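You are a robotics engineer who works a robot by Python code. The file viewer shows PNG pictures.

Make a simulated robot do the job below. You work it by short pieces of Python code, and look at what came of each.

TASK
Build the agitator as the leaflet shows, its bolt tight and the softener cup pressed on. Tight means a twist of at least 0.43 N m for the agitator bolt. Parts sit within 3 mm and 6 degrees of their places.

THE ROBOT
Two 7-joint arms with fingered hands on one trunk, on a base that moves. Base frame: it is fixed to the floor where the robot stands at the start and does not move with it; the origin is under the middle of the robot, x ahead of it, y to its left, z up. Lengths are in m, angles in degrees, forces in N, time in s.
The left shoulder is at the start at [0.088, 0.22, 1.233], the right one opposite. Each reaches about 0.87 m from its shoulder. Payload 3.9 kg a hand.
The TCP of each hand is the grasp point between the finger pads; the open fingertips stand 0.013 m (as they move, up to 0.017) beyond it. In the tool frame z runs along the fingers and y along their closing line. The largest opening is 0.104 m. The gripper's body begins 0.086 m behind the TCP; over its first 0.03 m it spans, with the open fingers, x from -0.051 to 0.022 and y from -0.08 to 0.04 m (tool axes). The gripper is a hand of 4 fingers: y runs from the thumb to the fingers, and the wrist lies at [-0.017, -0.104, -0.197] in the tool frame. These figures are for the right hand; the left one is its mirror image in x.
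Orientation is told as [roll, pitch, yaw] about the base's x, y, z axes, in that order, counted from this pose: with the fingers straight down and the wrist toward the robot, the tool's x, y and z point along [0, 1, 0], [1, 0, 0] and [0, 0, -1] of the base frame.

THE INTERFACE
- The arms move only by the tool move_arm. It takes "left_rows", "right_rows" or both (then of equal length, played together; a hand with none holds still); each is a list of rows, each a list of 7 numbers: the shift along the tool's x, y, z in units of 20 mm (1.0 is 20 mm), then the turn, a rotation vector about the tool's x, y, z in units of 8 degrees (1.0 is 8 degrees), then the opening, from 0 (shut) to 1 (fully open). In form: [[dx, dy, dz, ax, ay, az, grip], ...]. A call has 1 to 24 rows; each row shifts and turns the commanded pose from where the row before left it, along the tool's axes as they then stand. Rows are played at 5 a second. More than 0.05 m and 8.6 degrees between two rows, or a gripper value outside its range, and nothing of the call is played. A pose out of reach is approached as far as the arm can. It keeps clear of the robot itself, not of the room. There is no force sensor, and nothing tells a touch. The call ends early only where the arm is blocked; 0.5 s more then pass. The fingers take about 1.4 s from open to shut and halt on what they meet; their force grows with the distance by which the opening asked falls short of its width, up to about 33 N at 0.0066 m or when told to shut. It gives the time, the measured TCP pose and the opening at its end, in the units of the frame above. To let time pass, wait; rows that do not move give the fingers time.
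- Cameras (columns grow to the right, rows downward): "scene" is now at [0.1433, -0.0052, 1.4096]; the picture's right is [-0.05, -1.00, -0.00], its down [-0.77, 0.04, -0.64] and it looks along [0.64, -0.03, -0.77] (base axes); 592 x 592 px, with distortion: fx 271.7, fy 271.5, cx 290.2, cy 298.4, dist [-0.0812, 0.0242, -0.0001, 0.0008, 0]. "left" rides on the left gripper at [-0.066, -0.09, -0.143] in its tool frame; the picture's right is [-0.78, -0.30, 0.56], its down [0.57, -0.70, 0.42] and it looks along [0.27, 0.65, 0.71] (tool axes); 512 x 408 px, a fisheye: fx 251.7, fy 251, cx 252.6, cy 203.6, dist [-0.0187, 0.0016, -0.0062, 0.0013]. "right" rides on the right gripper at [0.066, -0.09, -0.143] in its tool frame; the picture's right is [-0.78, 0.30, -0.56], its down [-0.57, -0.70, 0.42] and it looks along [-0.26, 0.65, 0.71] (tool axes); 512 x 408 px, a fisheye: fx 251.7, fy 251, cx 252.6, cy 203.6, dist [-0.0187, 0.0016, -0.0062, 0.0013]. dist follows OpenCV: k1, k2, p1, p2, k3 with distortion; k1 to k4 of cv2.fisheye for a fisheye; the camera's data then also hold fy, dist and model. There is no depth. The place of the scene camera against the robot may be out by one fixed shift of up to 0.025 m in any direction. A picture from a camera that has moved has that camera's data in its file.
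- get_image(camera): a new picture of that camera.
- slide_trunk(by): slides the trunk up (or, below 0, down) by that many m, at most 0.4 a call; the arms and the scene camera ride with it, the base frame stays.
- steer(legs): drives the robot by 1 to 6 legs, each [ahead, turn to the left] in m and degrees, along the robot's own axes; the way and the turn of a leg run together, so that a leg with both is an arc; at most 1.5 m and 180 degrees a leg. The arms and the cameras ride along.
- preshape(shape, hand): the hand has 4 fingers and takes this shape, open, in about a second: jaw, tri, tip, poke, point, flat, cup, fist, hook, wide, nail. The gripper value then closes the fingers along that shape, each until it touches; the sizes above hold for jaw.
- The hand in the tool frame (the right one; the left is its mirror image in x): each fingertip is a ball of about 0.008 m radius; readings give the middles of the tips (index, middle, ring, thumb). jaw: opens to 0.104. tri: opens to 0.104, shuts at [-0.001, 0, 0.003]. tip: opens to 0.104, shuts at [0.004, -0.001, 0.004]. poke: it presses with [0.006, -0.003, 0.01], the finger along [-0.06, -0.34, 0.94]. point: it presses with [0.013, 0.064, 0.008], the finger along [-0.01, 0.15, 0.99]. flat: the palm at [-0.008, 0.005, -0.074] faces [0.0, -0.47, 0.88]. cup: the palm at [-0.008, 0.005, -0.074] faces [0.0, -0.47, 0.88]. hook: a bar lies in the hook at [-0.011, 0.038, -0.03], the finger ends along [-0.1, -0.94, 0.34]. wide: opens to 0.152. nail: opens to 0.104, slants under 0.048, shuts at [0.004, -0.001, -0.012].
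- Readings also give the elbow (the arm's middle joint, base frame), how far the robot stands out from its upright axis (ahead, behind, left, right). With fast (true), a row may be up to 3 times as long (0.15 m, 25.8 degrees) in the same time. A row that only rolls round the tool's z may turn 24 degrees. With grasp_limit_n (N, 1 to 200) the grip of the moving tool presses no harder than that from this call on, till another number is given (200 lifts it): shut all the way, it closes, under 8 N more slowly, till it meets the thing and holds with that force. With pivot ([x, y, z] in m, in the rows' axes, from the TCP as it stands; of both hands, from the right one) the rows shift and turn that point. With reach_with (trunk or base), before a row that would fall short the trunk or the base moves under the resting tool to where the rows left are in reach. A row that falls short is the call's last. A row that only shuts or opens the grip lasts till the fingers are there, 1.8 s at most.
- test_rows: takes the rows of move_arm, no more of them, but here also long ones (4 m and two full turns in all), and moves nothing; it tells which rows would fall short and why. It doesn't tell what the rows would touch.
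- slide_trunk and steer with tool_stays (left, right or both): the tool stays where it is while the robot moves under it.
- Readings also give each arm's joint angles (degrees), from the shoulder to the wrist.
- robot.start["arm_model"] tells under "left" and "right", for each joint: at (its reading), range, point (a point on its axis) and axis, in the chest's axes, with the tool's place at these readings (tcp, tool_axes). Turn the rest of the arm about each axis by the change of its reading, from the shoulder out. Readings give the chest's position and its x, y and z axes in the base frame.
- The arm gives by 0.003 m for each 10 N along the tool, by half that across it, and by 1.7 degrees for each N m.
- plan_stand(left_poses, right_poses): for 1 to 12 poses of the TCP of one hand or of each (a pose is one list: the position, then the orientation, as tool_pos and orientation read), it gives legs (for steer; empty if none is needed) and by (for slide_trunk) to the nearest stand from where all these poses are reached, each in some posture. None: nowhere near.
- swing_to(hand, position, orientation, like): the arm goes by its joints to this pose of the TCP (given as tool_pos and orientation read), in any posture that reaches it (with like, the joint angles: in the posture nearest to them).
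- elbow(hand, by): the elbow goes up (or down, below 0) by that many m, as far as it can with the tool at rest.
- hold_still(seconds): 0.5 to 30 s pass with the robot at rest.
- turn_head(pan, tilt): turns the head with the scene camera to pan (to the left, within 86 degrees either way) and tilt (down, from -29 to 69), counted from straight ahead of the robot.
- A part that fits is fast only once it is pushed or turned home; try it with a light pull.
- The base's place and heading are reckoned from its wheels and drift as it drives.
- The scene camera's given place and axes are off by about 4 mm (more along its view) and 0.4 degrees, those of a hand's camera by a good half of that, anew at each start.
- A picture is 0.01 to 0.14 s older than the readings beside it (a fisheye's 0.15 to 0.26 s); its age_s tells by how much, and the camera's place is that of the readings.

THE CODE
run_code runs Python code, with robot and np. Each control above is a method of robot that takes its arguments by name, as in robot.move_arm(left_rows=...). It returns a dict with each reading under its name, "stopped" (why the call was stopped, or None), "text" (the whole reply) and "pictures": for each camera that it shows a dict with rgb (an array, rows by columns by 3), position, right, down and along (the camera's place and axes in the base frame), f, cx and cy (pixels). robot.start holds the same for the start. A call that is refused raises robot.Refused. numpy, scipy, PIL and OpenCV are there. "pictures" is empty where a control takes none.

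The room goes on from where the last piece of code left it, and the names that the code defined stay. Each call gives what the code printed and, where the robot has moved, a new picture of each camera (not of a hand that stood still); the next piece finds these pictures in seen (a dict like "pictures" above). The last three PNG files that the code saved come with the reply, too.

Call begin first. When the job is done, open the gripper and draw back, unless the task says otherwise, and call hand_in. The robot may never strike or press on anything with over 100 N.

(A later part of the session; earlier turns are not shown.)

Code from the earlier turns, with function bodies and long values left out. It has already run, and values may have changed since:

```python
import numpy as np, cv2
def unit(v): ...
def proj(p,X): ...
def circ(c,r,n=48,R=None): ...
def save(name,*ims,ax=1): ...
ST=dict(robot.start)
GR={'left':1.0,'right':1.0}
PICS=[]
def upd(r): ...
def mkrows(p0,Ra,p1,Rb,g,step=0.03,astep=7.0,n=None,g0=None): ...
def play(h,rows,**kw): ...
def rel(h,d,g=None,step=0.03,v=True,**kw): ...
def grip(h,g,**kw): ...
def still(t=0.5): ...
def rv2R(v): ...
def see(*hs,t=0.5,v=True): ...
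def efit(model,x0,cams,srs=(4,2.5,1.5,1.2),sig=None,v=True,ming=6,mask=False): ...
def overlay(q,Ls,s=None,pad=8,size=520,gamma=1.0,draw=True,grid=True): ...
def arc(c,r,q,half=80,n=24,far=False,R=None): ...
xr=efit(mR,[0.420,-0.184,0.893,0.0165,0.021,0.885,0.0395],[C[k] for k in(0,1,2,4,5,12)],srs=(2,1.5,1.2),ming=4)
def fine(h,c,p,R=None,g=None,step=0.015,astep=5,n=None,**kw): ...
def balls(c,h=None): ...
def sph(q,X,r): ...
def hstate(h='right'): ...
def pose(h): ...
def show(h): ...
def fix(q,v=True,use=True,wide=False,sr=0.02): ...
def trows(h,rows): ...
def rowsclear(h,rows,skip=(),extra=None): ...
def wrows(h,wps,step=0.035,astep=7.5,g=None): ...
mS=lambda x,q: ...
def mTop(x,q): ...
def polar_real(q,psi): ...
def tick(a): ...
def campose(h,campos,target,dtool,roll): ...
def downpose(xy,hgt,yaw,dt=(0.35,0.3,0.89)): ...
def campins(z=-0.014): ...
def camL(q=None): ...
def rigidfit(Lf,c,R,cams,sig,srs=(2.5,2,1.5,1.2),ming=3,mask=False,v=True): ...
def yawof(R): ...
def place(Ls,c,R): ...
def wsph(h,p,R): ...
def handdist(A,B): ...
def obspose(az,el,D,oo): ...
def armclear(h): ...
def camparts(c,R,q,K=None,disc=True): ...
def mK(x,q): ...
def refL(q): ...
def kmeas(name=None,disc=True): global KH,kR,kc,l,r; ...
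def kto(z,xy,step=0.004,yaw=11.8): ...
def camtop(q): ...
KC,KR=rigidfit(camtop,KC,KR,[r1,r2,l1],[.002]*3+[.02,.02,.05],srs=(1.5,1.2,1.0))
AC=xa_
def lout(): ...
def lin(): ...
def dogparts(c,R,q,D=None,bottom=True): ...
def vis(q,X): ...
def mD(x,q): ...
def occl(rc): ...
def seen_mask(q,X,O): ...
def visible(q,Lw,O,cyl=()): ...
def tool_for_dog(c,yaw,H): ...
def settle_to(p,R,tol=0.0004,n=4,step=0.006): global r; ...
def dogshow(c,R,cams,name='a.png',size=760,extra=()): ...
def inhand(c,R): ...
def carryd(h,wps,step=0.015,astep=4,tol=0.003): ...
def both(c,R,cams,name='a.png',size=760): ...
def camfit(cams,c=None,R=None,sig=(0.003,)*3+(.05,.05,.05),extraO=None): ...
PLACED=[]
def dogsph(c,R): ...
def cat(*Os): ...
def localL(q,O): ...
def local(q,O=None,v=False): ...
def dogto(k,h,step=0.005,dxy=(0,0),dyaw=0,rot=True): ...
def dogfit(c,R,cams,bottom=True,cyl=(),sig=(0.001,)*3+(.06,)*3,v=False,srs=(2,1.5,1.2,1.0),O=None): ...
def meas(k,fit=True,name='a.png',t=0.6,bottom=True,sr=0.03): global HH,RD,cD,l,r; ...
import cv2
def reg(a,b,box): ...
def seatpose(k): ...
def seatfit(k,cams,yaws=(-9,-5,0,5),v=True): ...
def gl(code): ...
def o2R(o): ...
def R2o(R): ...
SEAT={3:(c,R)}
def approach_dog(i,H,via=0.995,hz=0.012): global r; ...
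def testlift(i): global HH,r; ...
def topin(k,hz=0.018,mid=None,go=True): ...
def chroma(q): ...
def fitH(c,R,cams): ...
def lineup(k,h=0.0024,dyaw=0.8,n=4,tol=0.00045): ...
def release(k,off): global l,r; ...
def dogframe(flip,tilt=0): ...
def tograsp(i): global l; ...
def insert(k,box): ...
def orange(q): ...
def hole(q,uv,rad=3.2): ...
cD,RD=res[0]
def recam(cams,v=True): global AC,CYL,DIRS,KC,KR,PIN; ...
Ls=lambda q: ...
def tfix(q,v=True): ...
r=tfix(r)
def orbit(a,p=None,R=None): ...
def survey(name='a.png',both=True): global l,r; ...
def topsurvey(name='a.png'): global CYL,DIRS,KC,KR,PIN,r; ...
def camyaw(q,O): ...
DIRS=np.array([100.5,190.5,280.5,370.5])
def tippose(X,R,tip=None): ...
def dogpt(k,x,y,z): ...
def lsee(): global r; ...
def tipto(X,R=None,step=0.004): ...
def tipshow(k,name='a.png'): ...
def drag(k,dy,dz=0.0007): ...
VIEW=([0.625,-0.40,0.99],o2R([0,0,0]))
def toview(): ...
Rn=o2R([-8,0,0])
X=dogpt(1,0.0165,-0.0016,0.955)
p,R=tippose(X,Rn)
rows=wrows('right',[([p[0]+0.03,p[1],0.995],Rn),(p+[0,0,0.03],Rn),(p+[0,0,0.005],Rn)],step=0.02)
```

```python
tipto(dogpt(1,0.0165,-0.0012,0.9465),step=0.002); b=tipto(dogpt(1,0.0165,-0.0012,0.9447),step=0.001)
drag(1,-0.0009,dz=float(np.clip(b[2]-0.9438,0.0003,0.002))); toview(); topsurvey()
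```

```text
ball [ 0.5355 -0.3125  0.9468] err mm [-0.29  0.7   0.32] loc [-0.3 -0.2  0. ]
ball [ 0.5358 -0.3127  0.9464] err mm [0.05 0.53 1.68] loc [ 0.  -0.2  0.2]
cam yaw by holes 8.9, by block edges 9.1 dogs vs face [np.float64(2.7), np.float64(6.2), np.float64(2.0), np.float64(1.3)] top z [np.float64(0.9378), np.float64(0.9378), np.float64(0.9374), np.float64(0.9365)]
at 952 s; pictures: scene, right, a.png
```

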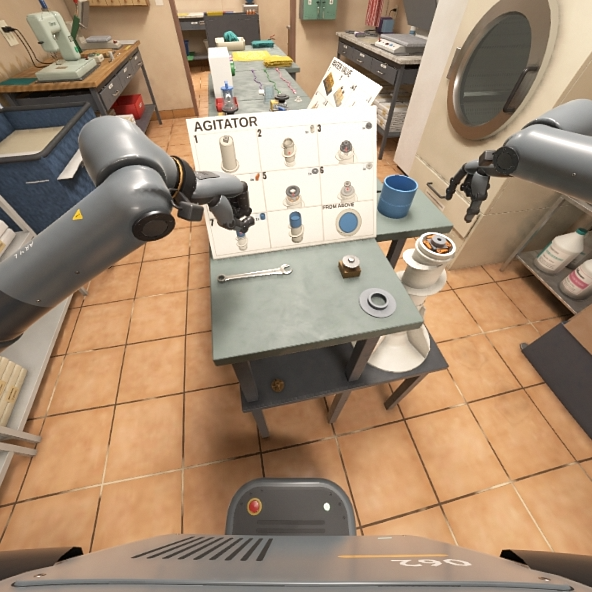

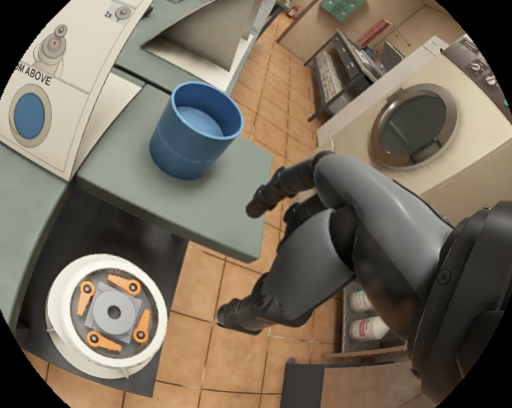

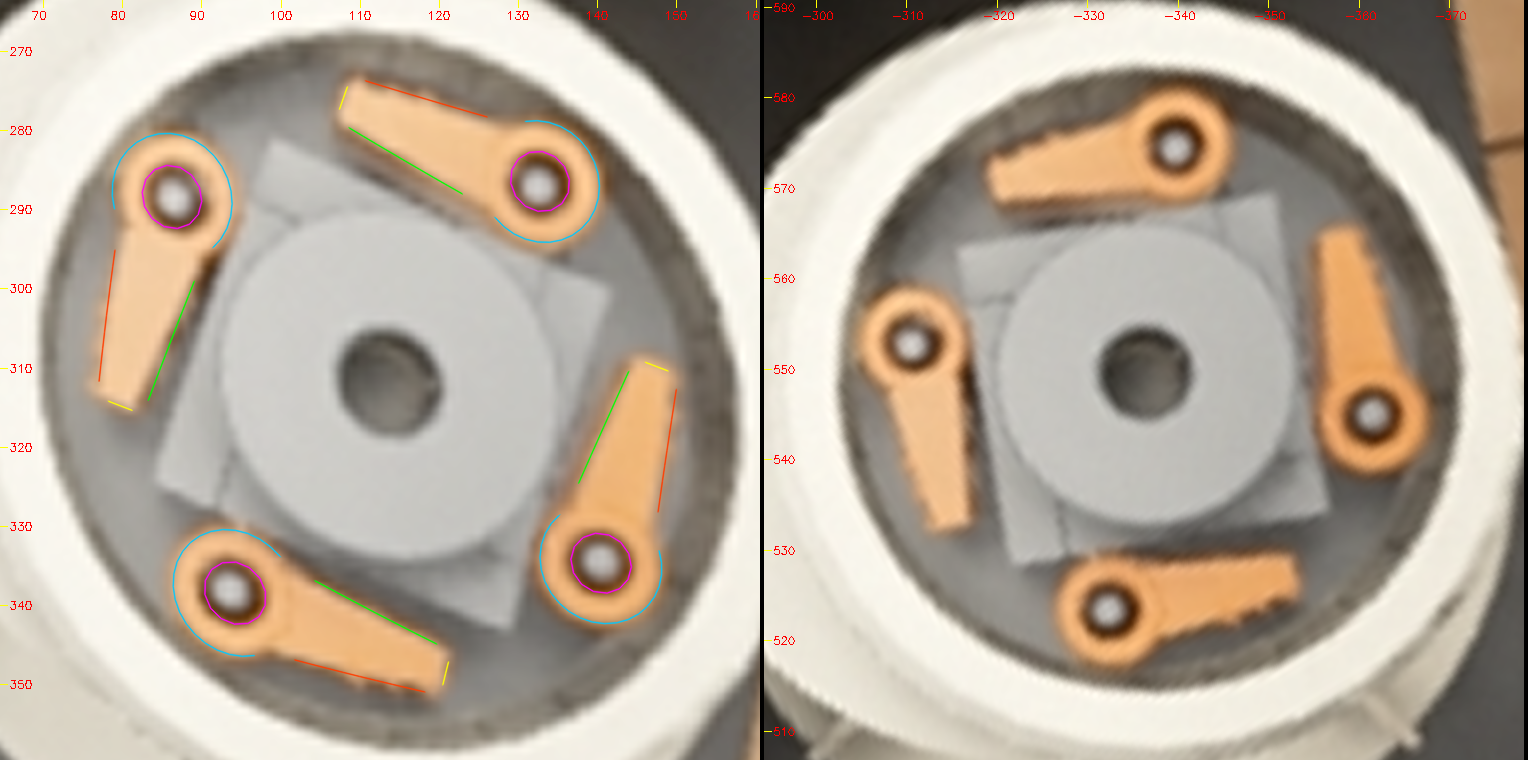

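```python
def dogangles(q,z=0.9372):
    im=q['rgb'].astype(np.float32); out=[]
    for k in range(4):
        c=SEAT[k][0].copy(); c[2]=z; a0=DIRS[k]; u=np.array([np.cos(np.radians(a0)),np.sin(np.radians(a0)),0]); n=np.array([-u[1],u[0],0])
        xs=np.arange(-0.008,0.0221,0.0002); ys=np.arange(-0.008,0.0081,0.0002); G=c+xs[:,None,None]*u+ys[None,:,None]*n
        uv=np.array(proj(q,G.reshape(-1,3)),np.float32)[:,:2].reshape(len(xs),len(ys),2); I=cv2.remap(im,uv[...,0].copy(),uv[...,1].copy(),cv2.INTER_CUBIC)
        R_=I[...,0]; body=np.median(R_[(xs>0.008)&(xs<0.016)][:,np.abs(ys)<0.0012]); m=np.clip((R_-0.72*body)/(0.15*body),0,1)*np.clip((I[...,0]-I[...,2]-20)/20,0,1)
        hub=m[(xs>-0.0065)&(xs<0.002)]; y0=(hub*ys).sum()/hub.sum()
        s_=(xs>0.015)&(xs<0.0195); tipm=m[s_]; y1=(tipm*ys).sum()/tipm.sum()
        out.append(round(float((a0+np.degrees(np.arctan2(y1-y0,0.01725)))%90),1))
    return out
print(dogangles(r),'cam',camyaw(r,None))
for i in (-2,): pass
prev=[q for q in PICS if q['cam']=='right' and np.linalg.norm(np.array(q['st']['right_tool_pos'])-np.array(r['st']['right_tool_pos']))<0.004]
for q in prev:
    q=local(fix(q,False),cat(occl(r),*[dogsph(*d) for d in SEAT.values()])); print(q['id'],dogangles(q),round(camyaw(q,None),1))
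```

```text
[11.1, 11.1, 11.7, 10.8] cam 9.144291793328815
369 [11.5, 11.3, 11.0, 5.5] 9.3
370 [11.7, 11.4, 11.1, 5.3] 9.3
371 [11.8, 11.3, 11.4, 5.3] 9.3
376 [11.7, 11.2, 12.1, 11.2] 9.3
382 [11.1, 11.1, 11.7, 10.8] 9.1
at 952 s; pictures: none, as the robot has not moved
```

```python
upd(robot.preshape(shape='tri',hand='right')); GR['right']=1.0
grip('right',0.42); T43=np.array(ST['right_fingertips']); grip('right',0.52); hstate(); print(T43)
RC=np.array([xr[0],xr[1],xr[2]])
Rg=o2R([0,0,0])
wps=[([0.56,-0.33,1.0],Rg),([RC[0]+0.01,RC[1]-0.02,0.99],Rg),([RC[0],RC[1],0.93],Rg)]
rows=wrows('right',wps); print(rowsclear('right',rows)); trows('right',rows+mkrows(np.array(wps[-1][0]),Rg,RC,Rg,0.52,0.03,7))
```

```text
right gap 0.0428 tips [[0.0092, 0.0291, 0.0034], [-0.0107, 0.0291, 0.0044], [-0.0306, -0.0069, -0.0539], [-0.0001, -0.0306, 0.0023]]
right gap 0.0524 tips [[0.0097, 0.0347, 0.0039], [-0.0119, 0.0348, 0.0038], [-0.0306, -0.0069, -0.0539], [-0.0005, -0.0355, 0.0031]]
t 955.4 gap 0.0524 tips mm [[9.7, 34.7, 3.9], [-11.9, 34.8, 3.8], [-30.6, -6.9, -53.9], [-0.5, -35.5, 3.1]]
[[ 0.0092  0.0291  0.0034]
 [-0.0107  0.0291  0.0044]
 [-0.0306 -0.0069 -0.0539]
 [-0.0001 -0.0306  0.0023]]
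{'post': 0.044, 'boss': 0.036, 'bolt': 0.049, 'ring': 0.025}
13 every row is in reach
at 955 s; pictures: scene, right
```

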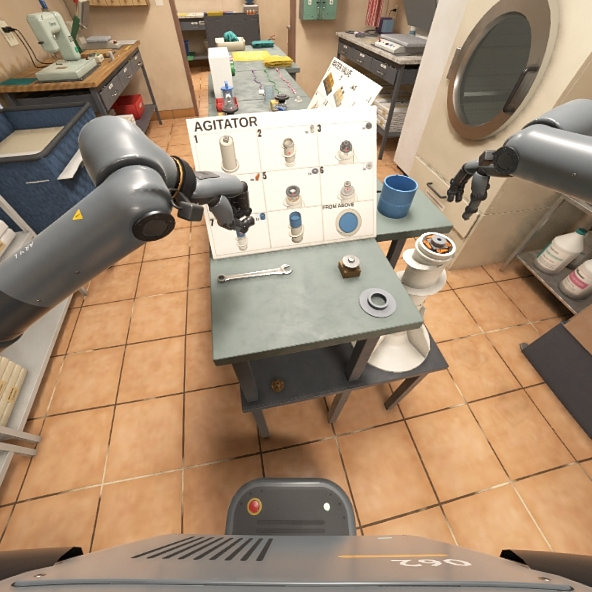

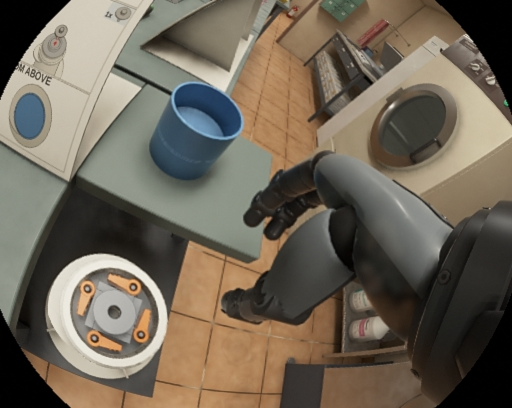

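```python
play('right',rows); show('right'); print(armclear('right'))
LR=(np.array([0.475,0.015,0.965]),o2R([15,-22,-50]))
print(handdist(wsph('left',*LR),wsph('right',RC,Rg)),handdist(wsph('left',*LR),wsph('right',*pose('right'))))
rows=wrows('left',[LR]); print(rowsclear('left',rows)); trows('left',rows); play('left',rows); show('left'); print(armclear('left'))
r,l=see('right','left',t=0.8)
def ringparts(c,R,q,D=None):
    """origin: centre of the hub's top"""
    D=D or RG; d=R.T@(q['position']-c); Q_={'position':d}
    out=[circ([0,0,0],D['ri'],36),circ([0,0,0],D['ro'],40),arc([0,0,-D['h']],D['ro'],Q_,65,n=16),circ([0,0,-D['h']],D['rf'],60),arc([0,0,-D['h']-D['t']],D['rf'],Q_,60,n=20)]
    return out
RG=dict(ri=0.0169,ro=0.0214,h=0.0078,rf=0.039,t=0.003)
def rvis(q,c,R,O,D=None,cyl=()):
    D=D or RG; P_=place(ringparts(c,R,q,D),c,R)
    return [visible(q,[L],O,[(c,D['ro']-0.0004,c[2]-D['h'],c[2]-0.0003)]*(i==3)+list(cyl)) for i,L in enumerate(P_)]
O=occl(r); keysR=['ri','ro','h','rf','t']
base={id(q):rvis(q,RC,np.eye(3),O) for q in (r,l)}
def mRing(x,q):
    out=[]
    for i,Ls in enumerate(base[id(q)]):
        rad0=[RG['ri'],RG['ro'],RG['ro'],RG['rf'],RG['rf']][i]; rad=[x[3],x[4],x[4],x[6],x[6]][i]; z=[0,0,-x[5],-x[5],-x[5]-x[7]][i]
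        for L in Ls: out.append(np.c_[(L[:,:2]-RC[:2])*rad/rad0+x[:2],np.full(len(L),x[2]+z)])
    return out
x=efit(mRing,[*RC,*[RG[k_] for k_ in keysR]],[r,l],srs=(2.5,2,1.5,1.2),sig=(0.001,)*8,ming=3)
save('a.png',*[overlay(q,mRing(x,q),size=780,gamma=0.7) for q in (r,l)])
```

```text
right pos [ 0.4195 -0.1825  0.9334] ori [ 0.1  0.3 -0.3] gap 0.0525 q [69.1, 87.7, -82.9, 140.4, 42.9, -62.4, 85.0] elb [ 0.121 -0.482  1.208] t 958.0
('ring', 0.197)
0.1120046417802931 0.1142398500043153
{'leaflet': 0.126, 'table': 0.09}
4 every row is in reach
left pos [0.4744 0.0149 0.9646] ori [ 15.2 -22.  -50.1] gap 0.0 q [33.6, 47.0, -45.9, 127.4, 22.6, -54.7, 25.4] elb [0.159 0.401 0.999] t 959.4
('table', 0.153)
[right #383] n=54 res=0.08 corr mm [ 0.1 -0.6  0.1] yaw 0.02 sd [0.12 0.13 0.13] tool [ 0.4195 -0.1826  0.9334] [ 0.13  0.21 -0.24]
[left #384] n=23 res=0.13 corr mm [0.6 0.1 0.5] yaw 0.02 sd [0.16 0.13 0.12] tool [0.4748 0.0153 0.9657] [ 15.24 -22.05 -50.1 ]
fit [ 0.4201 -0.1847  0.8916  0.0167  0.022   0.0089  0.0393  0.0003] sd*1000 [0.08 0.1  0.13 0.08 0.08 0.15 0.1  0.18] n 288 / 314 med 0.16
at 960 s; pictures: scene, right, left, a.png
```

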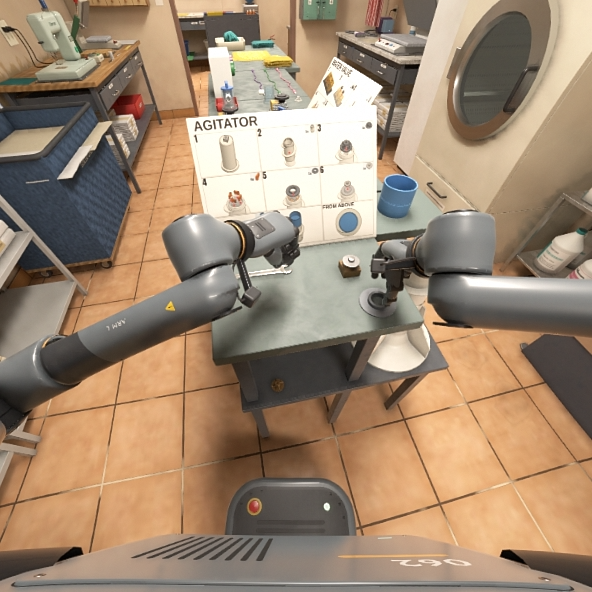

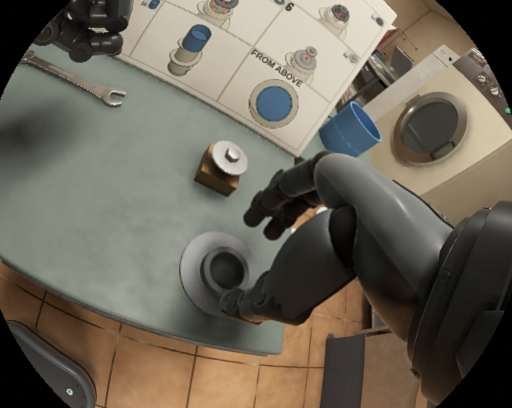

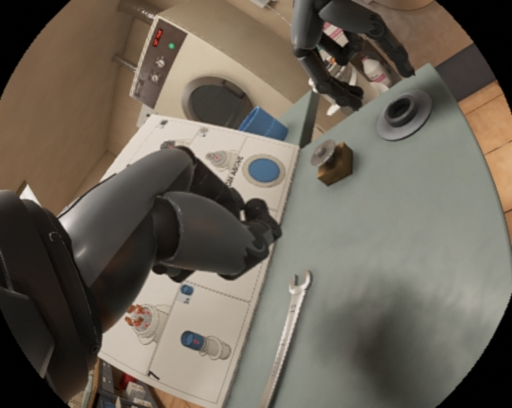

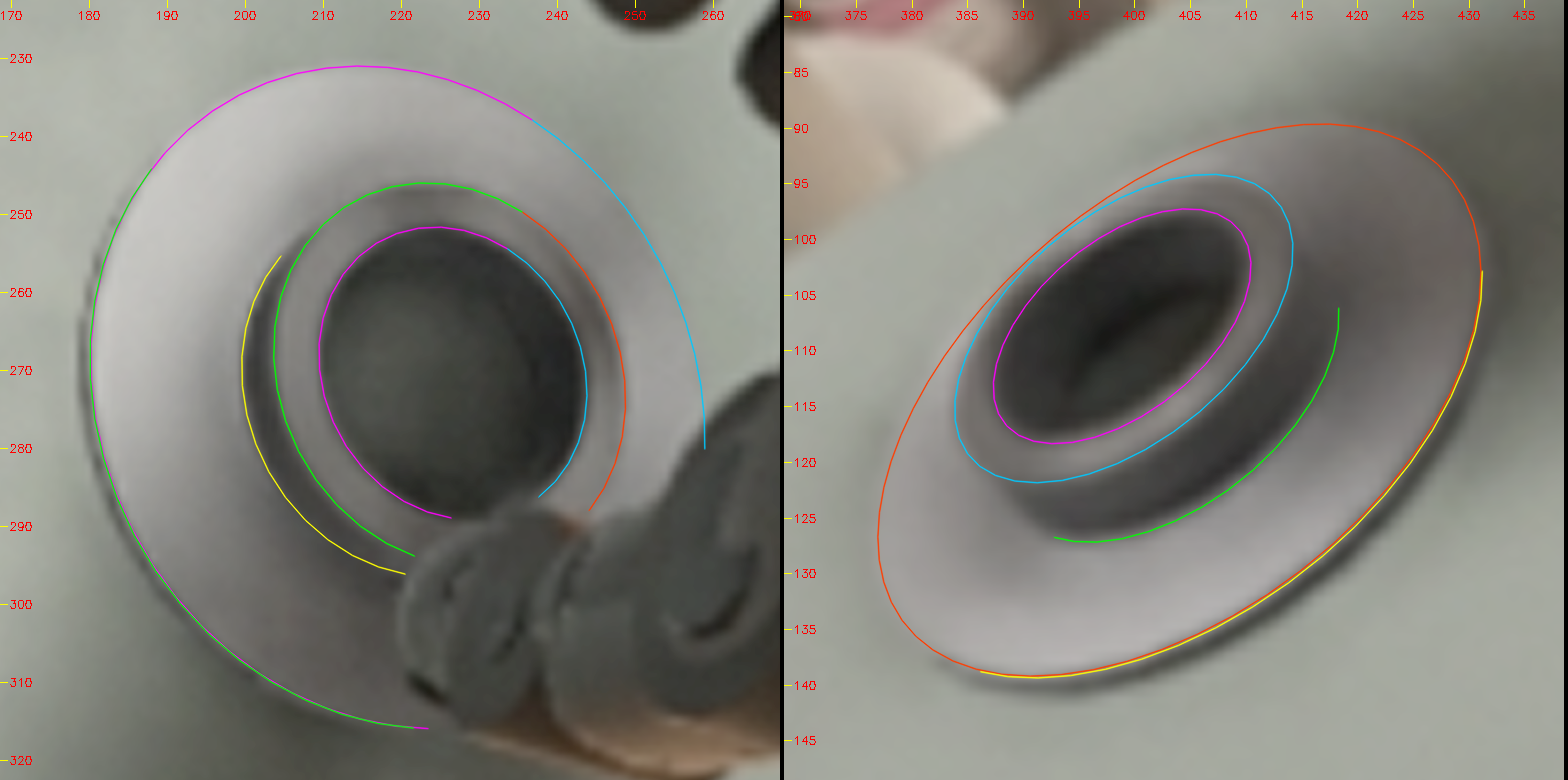

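```python
RG=dict(ri=0.0167,ro=0.0219,h=0.0087,rf=0.0393,t=0.0022); RC=np.array([0.4201,-0.1847,0.8916])
grip('right',0.47)
gp=np.array([RC[0]-0.0002,RC[1]+0.0007,0.8953]); gR=Rg
settle_to(gp+[0,0,0.012],gR,n=1,step=0.01); settle_to(gp+[0,0,0.003],gR,n=1); settle_to(gp,gR,n=2,step=0.002); hstate()
l=see('left',t=0,v=False)
def ringshow(c,R,cams,name='a.png',extra=()):
    save(name,*[overlay(q,place(ringparts(c,R,q),c,R)+[sph(q,balls(r)[i],0.008) for i in (0,1,3)]+list(extra),size=780,gamma=0.6) for q in cams])
print([((b_-RC)*1000).round(1) for b_ in balls(r)]); ringshow(RC,np.eye(3),[r,l])
```

```text
right gap 0.0476 tips [[0.0102, 0.032, 0.0034], [-0.011, 0.0323, 0.004], [-0.0297, -0.0067, -0.0548], [0.0002, -0.0302, 0.0032]]
settled, err mm [ 0.1   0.05 -0.43] deg [ 0.08 -0.21  0.26] sd [0.15 0.13 0.13]
settled, err mm [0.17 0.23 0.27] deg [ 0.06  0.25 -0.22] sd [0.15 0.13 0.13]
settled, err mm [ 0.48 -0.21  0.86] deg [-0.42 -0.2  -0.16] sd [0.15 0.13 0.13]
t 966.1 gap 0.0492 tips mm [[9.5, 33.6, 2.7], [-11.0, 32.3, 4.0], [-29.5, -6.9, -54.0], [-0.9, -35.0, 1.9]]
[array([33.9,  9.9,  1.9]), array([ 32.6, -10.6,   0.8]), array([ -6.9, -28.6,  58.8]), array([-34.7,  -0.3,   2.6])]
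at 966 s; pictures: scene, right, a.png
```

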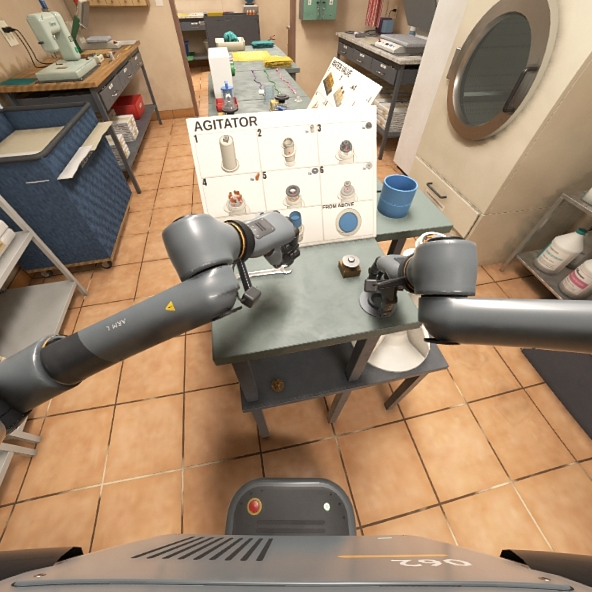

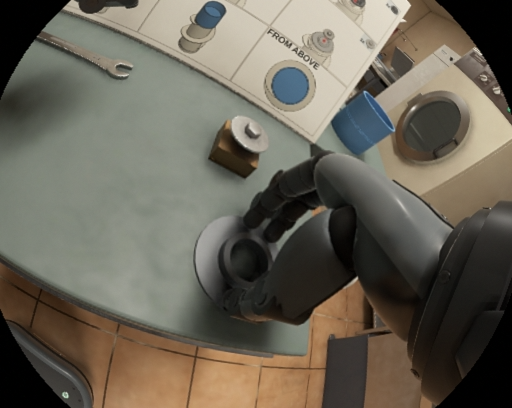

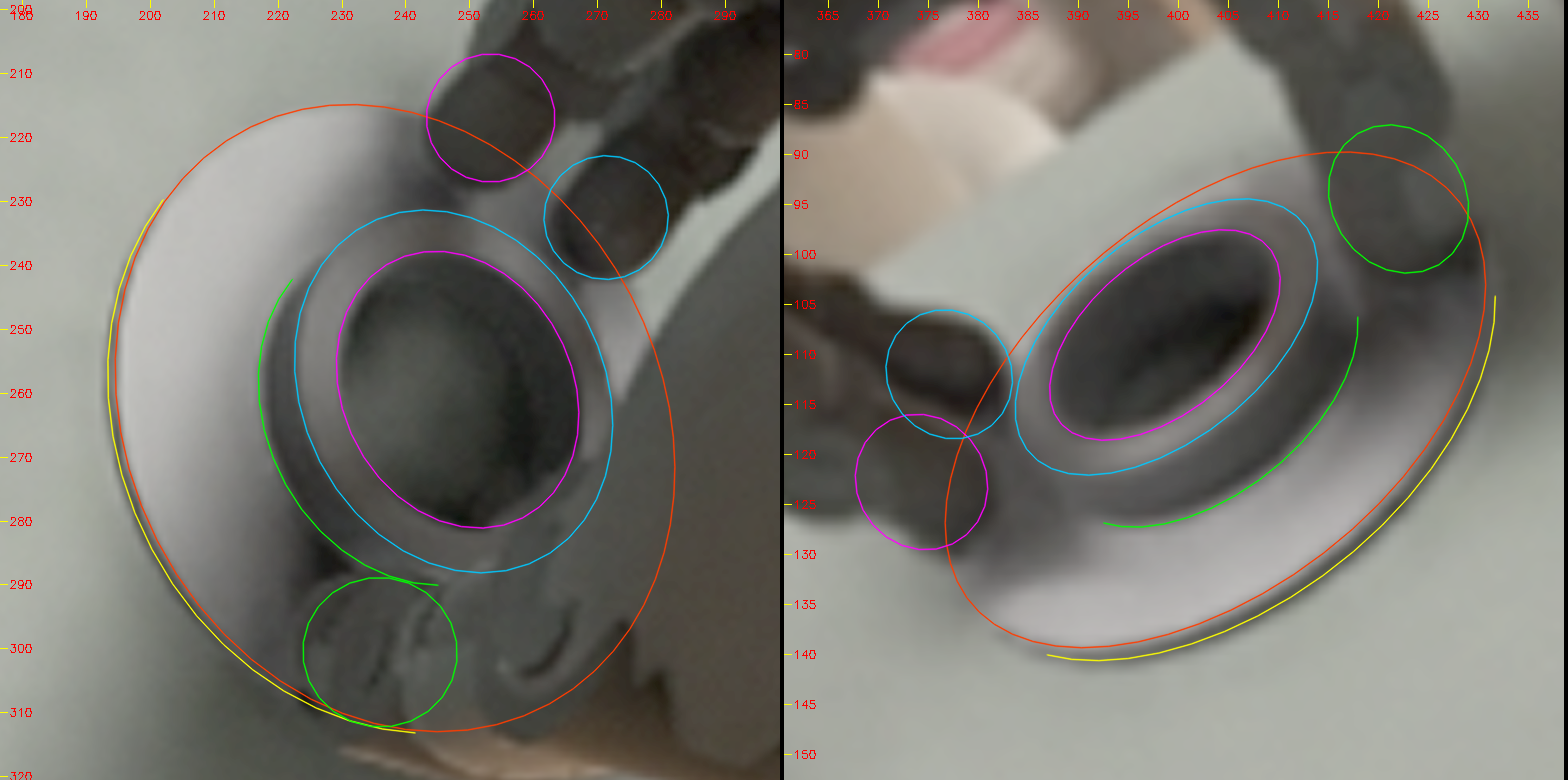

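```python
z0=r['tp'][2]; fine('right',r,[gp[0],gp[1],z0-0.0018],gR,step=0.001); r,l=see('right','left',v=False); hstate()
print('sank mm',(z0-r['tp'][2])*1000,[((b_-RC)*1000).round(1) for b_ in balls(r)]); ringshow(RC,np.eye(3),[r,l])
```

```text
t 967.5 gap 0.0489 tips mm [[9.9, 31.4, 2.9], [-10.7, 33.8, 4.2], [-29.5, -6.9, -54.0], [0.8, -33.4, 3.6]]
sank mm 0.03978679929161899 [array([31.1, 10.9,  1.7]), array([33.4, -9.7,  0.3]), array([ -7.3, -28.5,  58.5]), array([-33.7,   2. ,   0.9])]
at 967 s; pictures: scene, a.png
```

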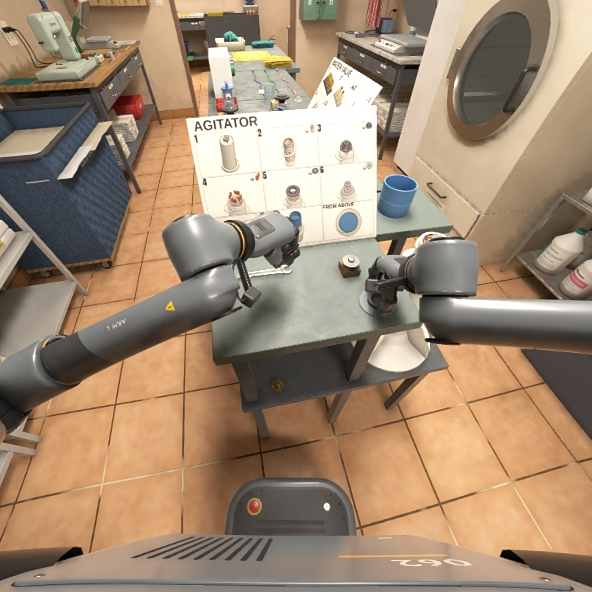

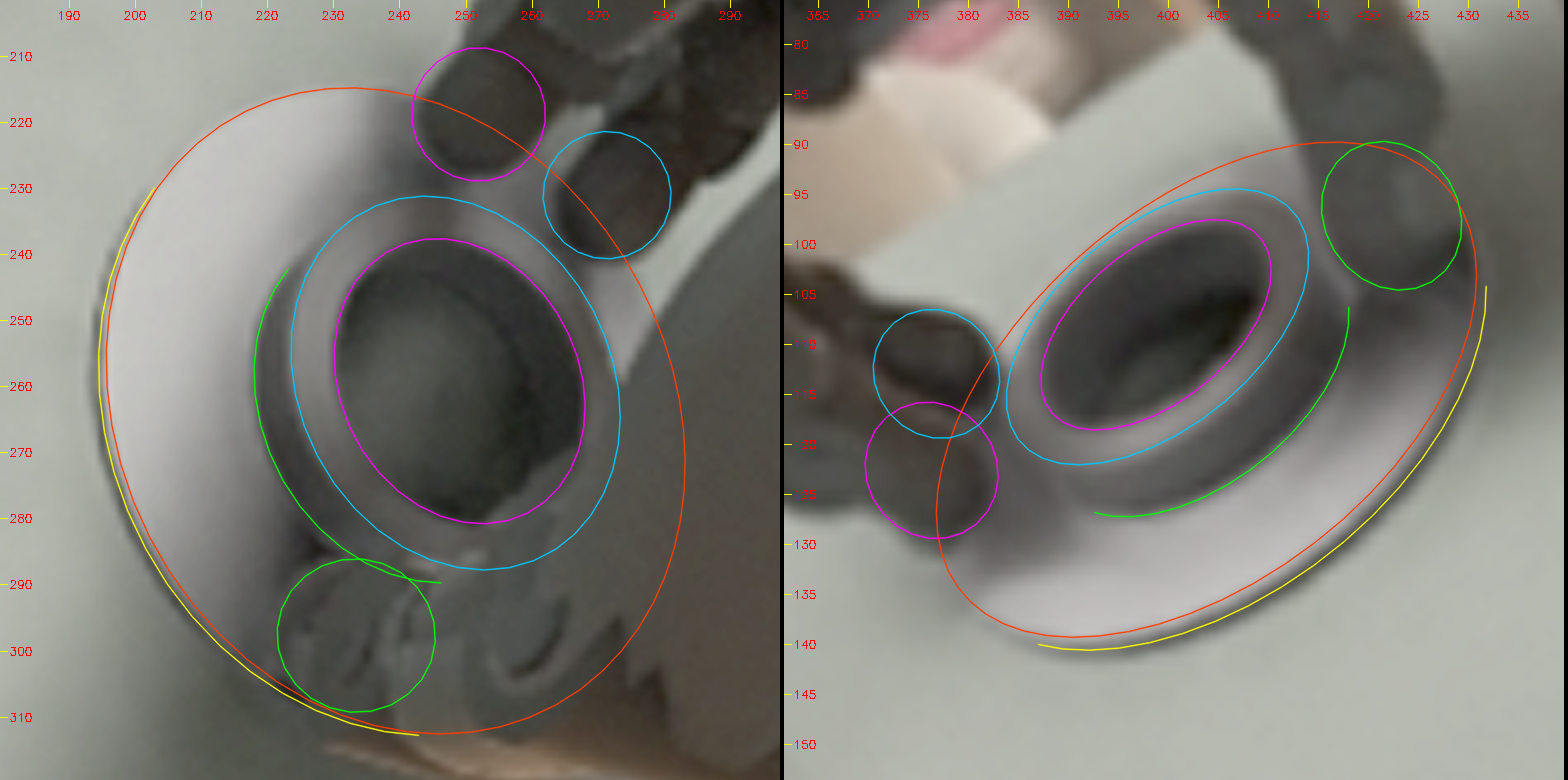

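```python
rel('right',[0,0,0.002],step=0.002,v=False)
grip('right',0.0,grasp_limit_n=5); still(1.0); hstate(); r,l=see('right','left',t=0,v=False); ringshow(RC,np.eye(3),[r,l],'b.png')
HH=inhand(RC,np.eye(3)); print([((b_-RC)*1000).round(1) for b_ in balls(r)])
rel('right',[0,0,0.006],step=0.002,v=False); still(1.5); hstate(); r,l=see('right','left',t=0,v=False)
def ringfit(c,R,cams,sig=(0.002,)*3+(.06,.06,.001),cyl=(),srs=(3,2,1.5,1.2),v=True):
    O=occl(r); L0={id(q):[(L-c)@R for Ls in rvis(q,c,R,O,cyl=cyl)[:4] for L in Ls] for q in cams}
    return rigidfit(lambda q:L0[id(q)],c,R,cams,sig,srs=srs,v=v)
c=r['tp']+r['tR']@HH[0]; R=r['tR']@HH[1]; c1,R1=ringfit(c,R,[r,l]); print(((c1-c)*1000).round(2),R1[:,2],'lifted',(c1[2]-RC[2])*1000,[((b_-c1)@R1*1000).round(1) for b_ in balls(r)])
ringshow(c1,R1,[r,l])
```

```text
right gap 0.0387 tips [[0.0092, 0.0246, 0.004], [-0.0103, 0.0251, 0.0046], [-0.0295, -0.0069, -0.054], [-0.0001, -0.0316, 0.0028]]
t 969.8 gap 0.0369 tips mm [[8.8, 22.7, 3.4], [-11.3, 24.2, 3.0], [-30.0, -7.1, -60.3], [-0.1, -31.6, 2.8]]
[array([22. , 10.3,  1. ]), array([23.5, -9.8,  1.4]), array([ -7.8, -28.6,  64.7]), array([-32.3,   1.5,   1.7])]
t 972.4 gap 0.0368 tips mm [[8.8, 22.7, 3.4], [-11.1, 23.6, 3.9], [-30.0, -4.9, -62.2], [0.9, -30.5, 2.6]]
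fit [ 0.4167 -0.1851  0.8961 -0.0069 -0.0142  0.    ] sd*1000 [0.12 0.09 0.13 4.06 6.95 1.  ] n 173 / 199 med 0.23
[-3.96  0.42  0.22] [-0.0119  0.0082  0.9999] lifted 4.490287242875479 [array([26. ,  9.9,  0.5]), array([ 26.8, -10. ,  -0.2]), array([ -0.6, -29.4,  66.2]), array([-27.2,   2. ,   2.1])]
at 972 s; pictures: scene, right, b.png, a.png
```

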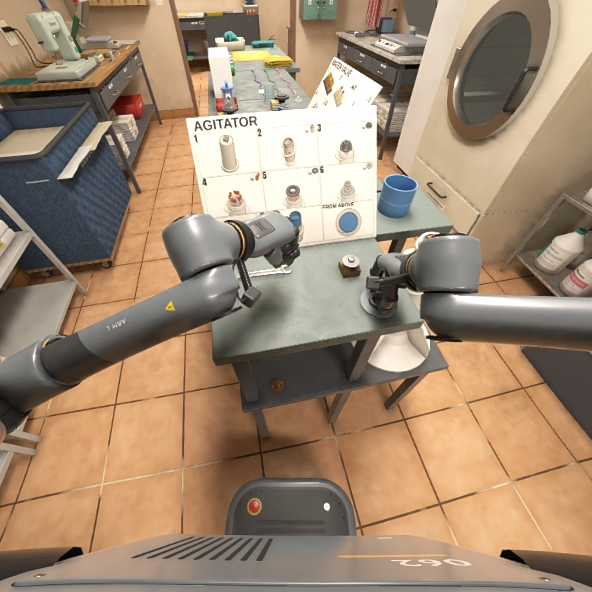

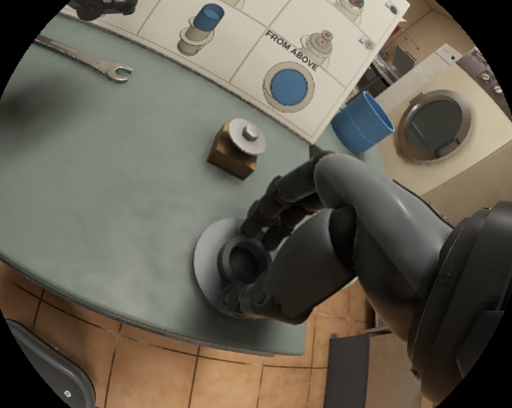

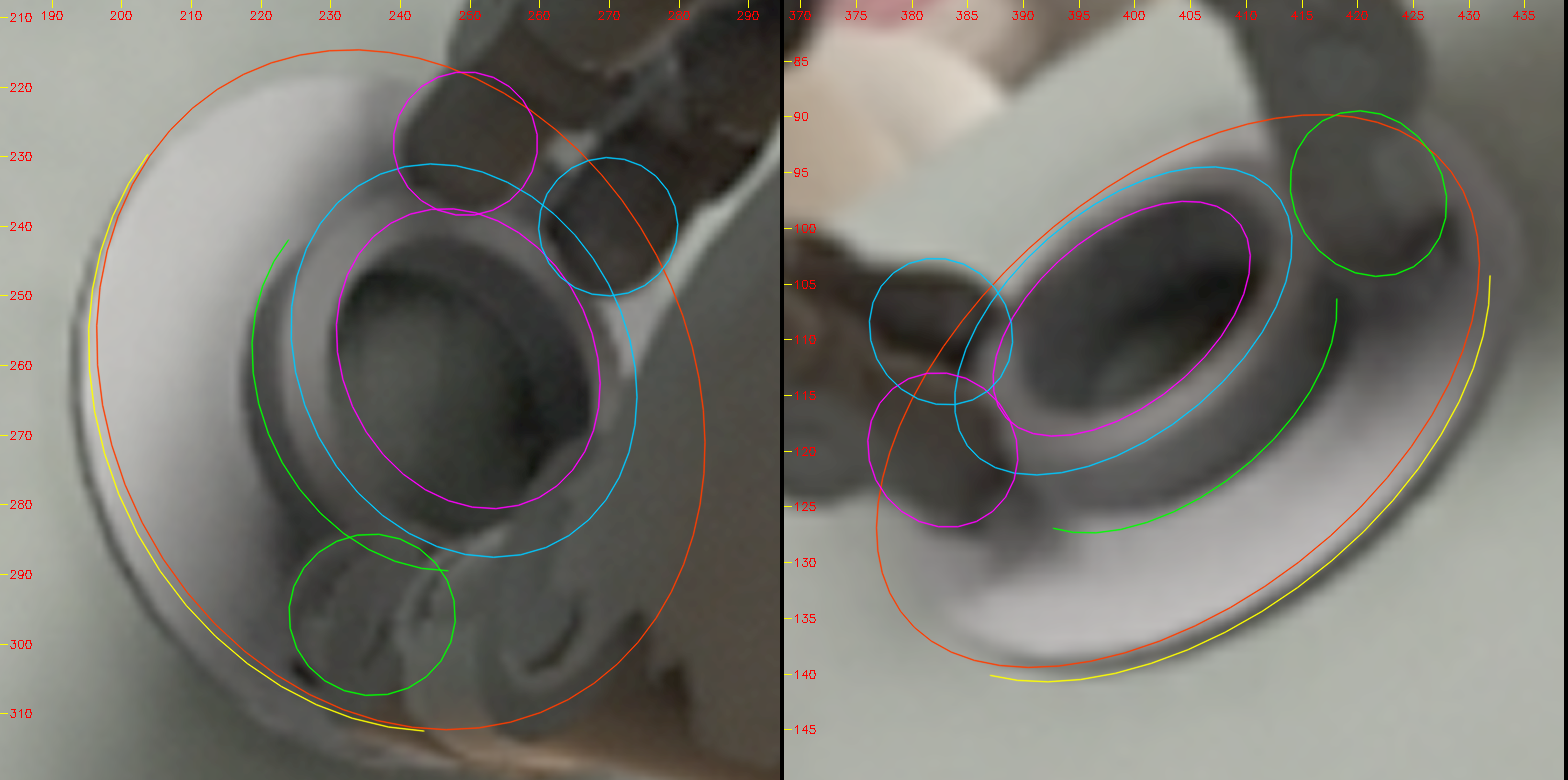

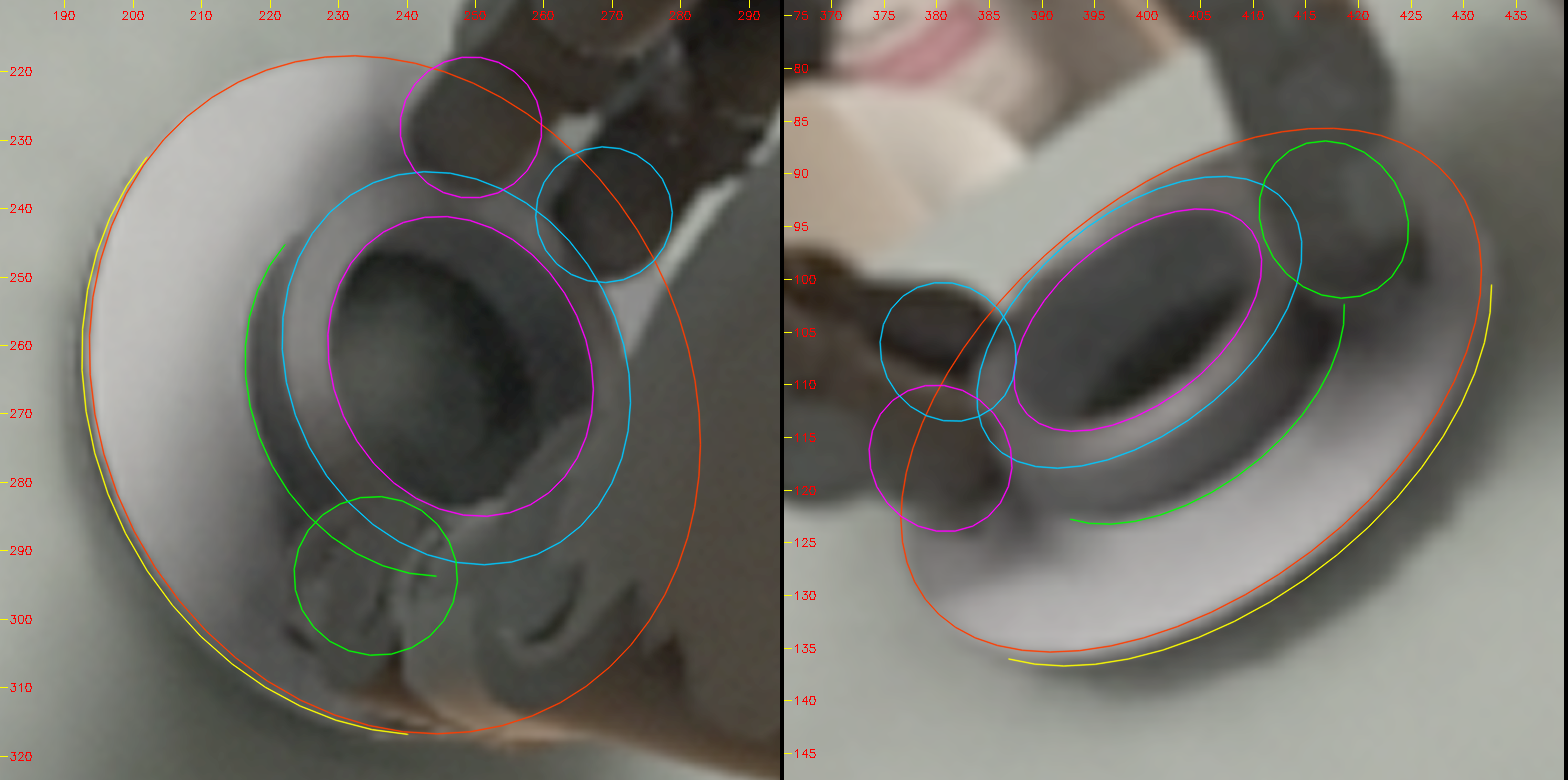

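```python
HH=inhand(c1,R1)
def ringchk(name='a.png',t=0.6,loc=False,cyl=()):
    global r,l,HH,cD,RD
    r,l=see('right','left',t=t,v=False)
    c=r['tp']+r['tR']@HH[0]; R=r['tR']@HH[1]; c1,R1=ringfit(c,R,[r,l],v=False,cyl=cyl)
    print('in-hand change mm',((c1-c)*1000).round(2),'axis',R1[:,2].round(3),'balls z',[round(float((b_-c1)@R1[:,2]*1000),1) for b_ in balls(r)]); hstate()
    cD,RD=c1,R1; HH=inhand(c1,R1); ringshow(c1,R1,[r,l],name)
qa=r; ringchk(t=5.0)
rel('right',[0,0,0.004],step=0.004,v=False)
for d in ([0.02,0,0],[-0.02,0,0],[0,0.025,0],[0,-0.025,0]): rel('right',d,step=0.0125,v=False)
ringchk(t=3.0); print(reg(qa,r,(195,235,240,290)))
```

```text
in-hand change mm [ 0.3  -0.24 -0.48] axis [-0.016  0.027  0.999] balls z [1.1, 0.0, 66.1, 2.8]
t 977.4 gap 0.0352 tips mm [[8.8, 22.7, 3.4], [-11.1, 23.6, 3.9], [-30.0, -4.9, -62.2], [0.3, -30.6, 2.5]]
in-hand change mm [-0.11 -0.08  0.4 ] axis [-0.007  0.018  1.   ] balls z [0.8, -0.0, 66.0, 1.9]
t 984.2 gap 0.0363 tips mm [[8.8, 22.7, 3.4], [-11.1, 23.6, 3.9], [-30.0, -4.9, -62.2], [0.5, -30.1, 2.8]]
(0.375, 0.0, 1.0)
at 984 s; pictures: scene, right, a.png
```

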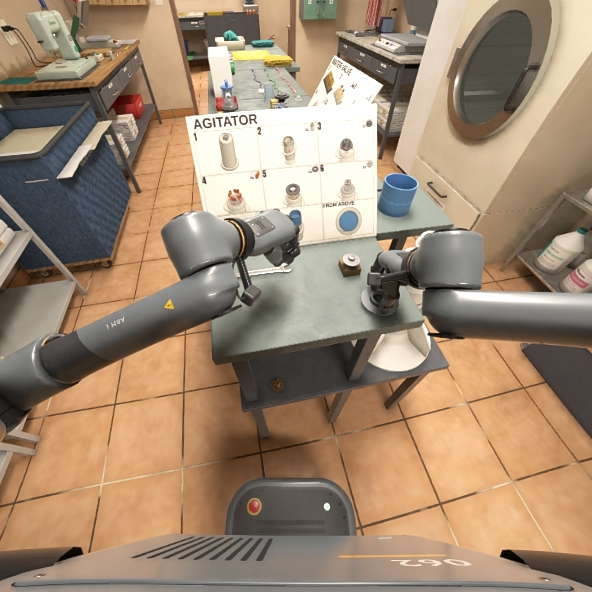

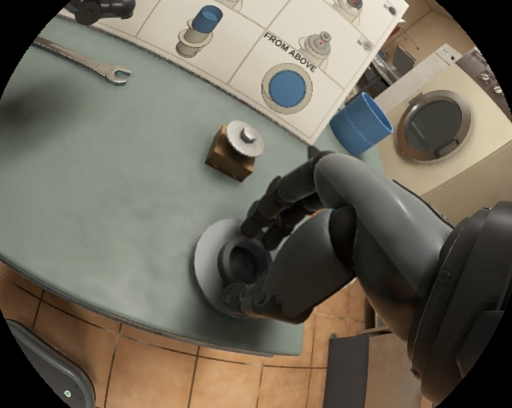

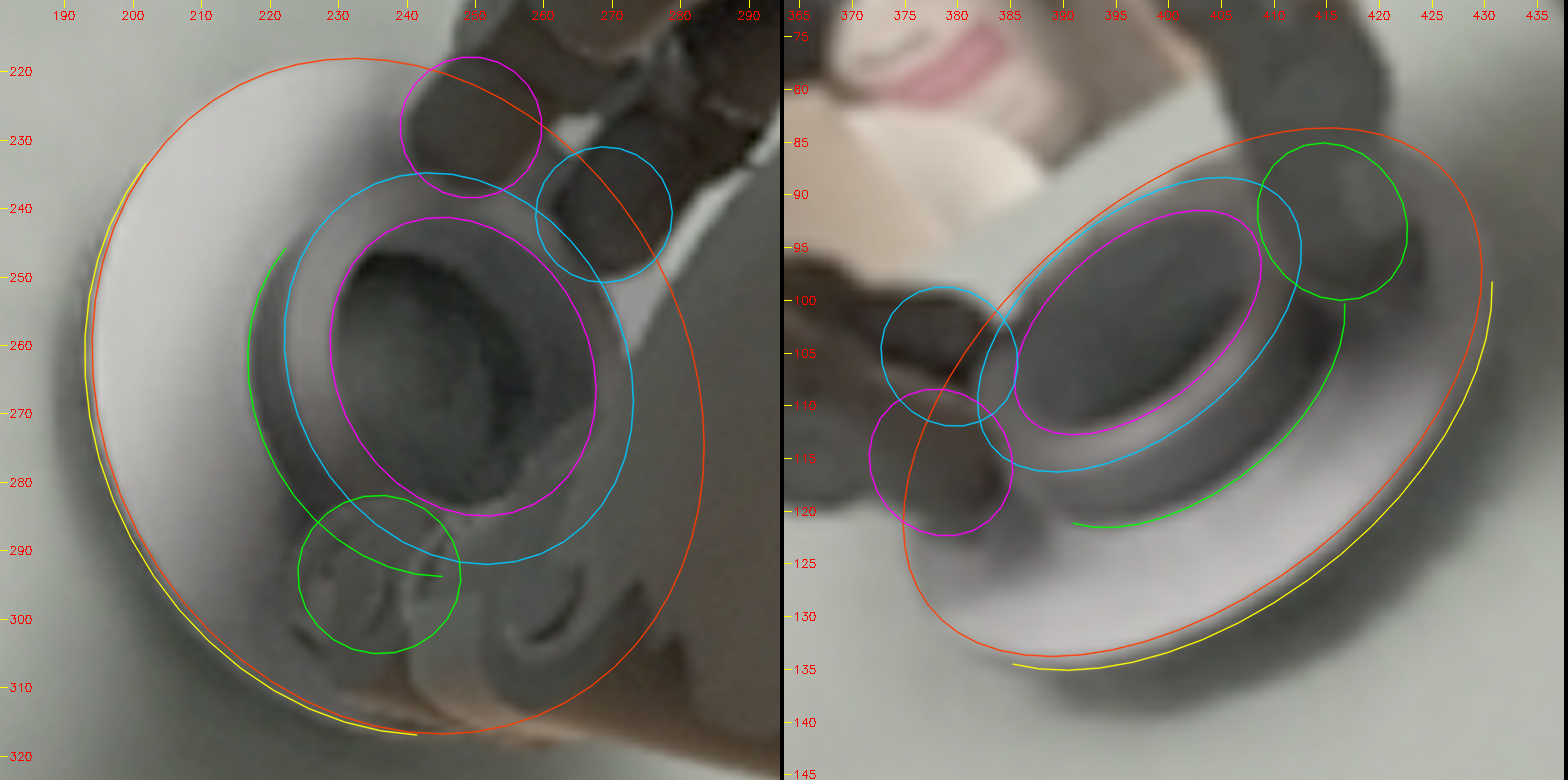

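```python
def ringtool(c):
    """tool pose that puts the ring upright with its hub-top centre at c, keeping the yaw"""
    a=(r['tR']@HH[1])[:,2]; ax=np.cross(a,[0,0,1]); Rc=rv2R(ax); R=Rc@r['tR']; return np.array(c)-R@HH[0],R
pT,RT=ringtool([KC[0],KC[1],KC[2]+0.011+0.009]); pa,Ra=pose('right')
wps=[([pa[0],pa[1],0.94],RT),([pa[0]+0.01,pa[1]-0.01,0.985],RT),([pT[0],pT[1],0.985],RT),(pT,RT)]
rows=wrows('right',wps,step=0.03); print(rowsclear('right',rows,skip=('table','ring'))); trows('right',rows)
carryd('right',wps,step=0.012,astep=3)
lin()
def localR(q,c,R):
    O=occl(r); cy=[(c,RG['rf']+0.001,c[2]-0.0135,c[2]-0.0065),(c,RG['ro']+0.001,c[2]-0.009,c[2]+0.001)]
    L0=[]
    for L in localL(q,cat(O,*[dogsph(*d) for d in PLACED]))+[arc([AC[0],AC[1],0.922],0.0442,q,80,n=30)]: L0+=visible(q,[L],O,cy)
    x=efit(lambda x,qq:[L+x for L in L0],[0,0,0],[q],srs=(3,2,1.5,1.2),sig=(0.0007,)*3,v=False,ming=4)
    q=dict(q); q['position']=q['position']-x; q['tp']=q['tp']-x; q['loc']=x; q['L0']=L0; return q
def rmeas(name='a.png',t=0.6):
    global r,l,HH,cD,RD
    r,l=see('right','left',t=t,v=False); c=r['tp']+r['tR']@HH[0]; R=r['tR']@HH[1]
    r,l=localR(r,c,R),localR(l,c,R); c=r['tp']+r['tR']@HH[0]; R=r['tR']@HH[1]
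    c1,R1=ringfit(c,R,[r,l],v=False,sig=(0.001,)*3+(.03,.03,.001)); cD,RD=c1,R1; HH=inhand(c1,R1); b=c1-R1[:,2]*0.0109
    print('loc',(r['loc']*1000).round(1),(l['loc']*1000).round(1),'in-hand change',((c1-c)*1000).round(2)); print('ring bottom - boss top mm',((b-KC)*1000).round(2),'axis',R1[:,2].round(3)); hstate()
    save(name,*[overlay(q,place(ringparts(c1,R1,q),c1,R1)+q['L0'],size=780,gamma=0.7) for q in (r,l)])
rmeas(t=1.0)
```

```text
{'bolt': 0.035, 'post': 0.037, 'boss': 0.014}
12 every row is in reach
at [0.4185, -0.1841, 0.9408] [1.0, 0.2, -0.1] tips [[8.8, 22.7, 3.4], [0.5, -30.1, 2.8]] d 53.5 q [71.5, 89.4, -83.4, 141.0, 45.6, -61.1, 84.3] elb [0.1147, -0.4833, 1.212]
at [0.4319, -0.1915, 0.9859] [1.2, 0.9, -0.1] tips [[8.8, 22.7, 3.4], [0.5, -30.1, 2.8]] d 53.5 q [76.3, 91.8, -79.0, 139.8, 57.1, -62.5, 77.9] elb [0.1062, -0.484, 1.2296]
at [0.553, -0.3348, 0.9834] [1.2, 0.9, 0.0] tips [[8.8, 22.7, 3.4], [0.5, -30.1, 2.8]] d 53.5 q [75.0, 88.5, -79.4, 108.0, 73.1, -49.4, 46.9] elb [0.1227, -0.4779, 1.2223]
at [0.5493, -0.3334, 0.9726] [1.1, 0.4, 0.5] tips [[8.8, 22.7, 3.4], [0.5, -30.1, 2.8]] d 53.5 q [73.6, 88.7, -79.9, 108.8, 71.1, -47.5, 48.0] elb [0.1221, -0.4794, 1.2175]
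left pos [ 0.6467 -0.2216  0.9766] ori [ 21.8 -30.8 -53.8] gap 0.0 q [65.5, 1.2, -54.7, 56.2, 8.4, -31.6, 29.5] elb [0.256 0.149 1.046] t 993.9
('table', 0.113)
loc [-1.4  0.3 -0.3] [-0.4  1.   0.1] in-hand change [ 0.36 -0.54 -1.24]
ring bottom - boss top mm [ 0.57 -0.16  9.59] axis [-0.016  0.005  1.   ]
t 994.9 gap 0.0364 tips mm [[8.8, 22.7, 3.4], [-11.1, 23.6, 3.9], [-30.0, -4.9, -62.2], [0.5, -30.1, 2.8]]
at 995 s; pictures: scene, right, left, a.png
```

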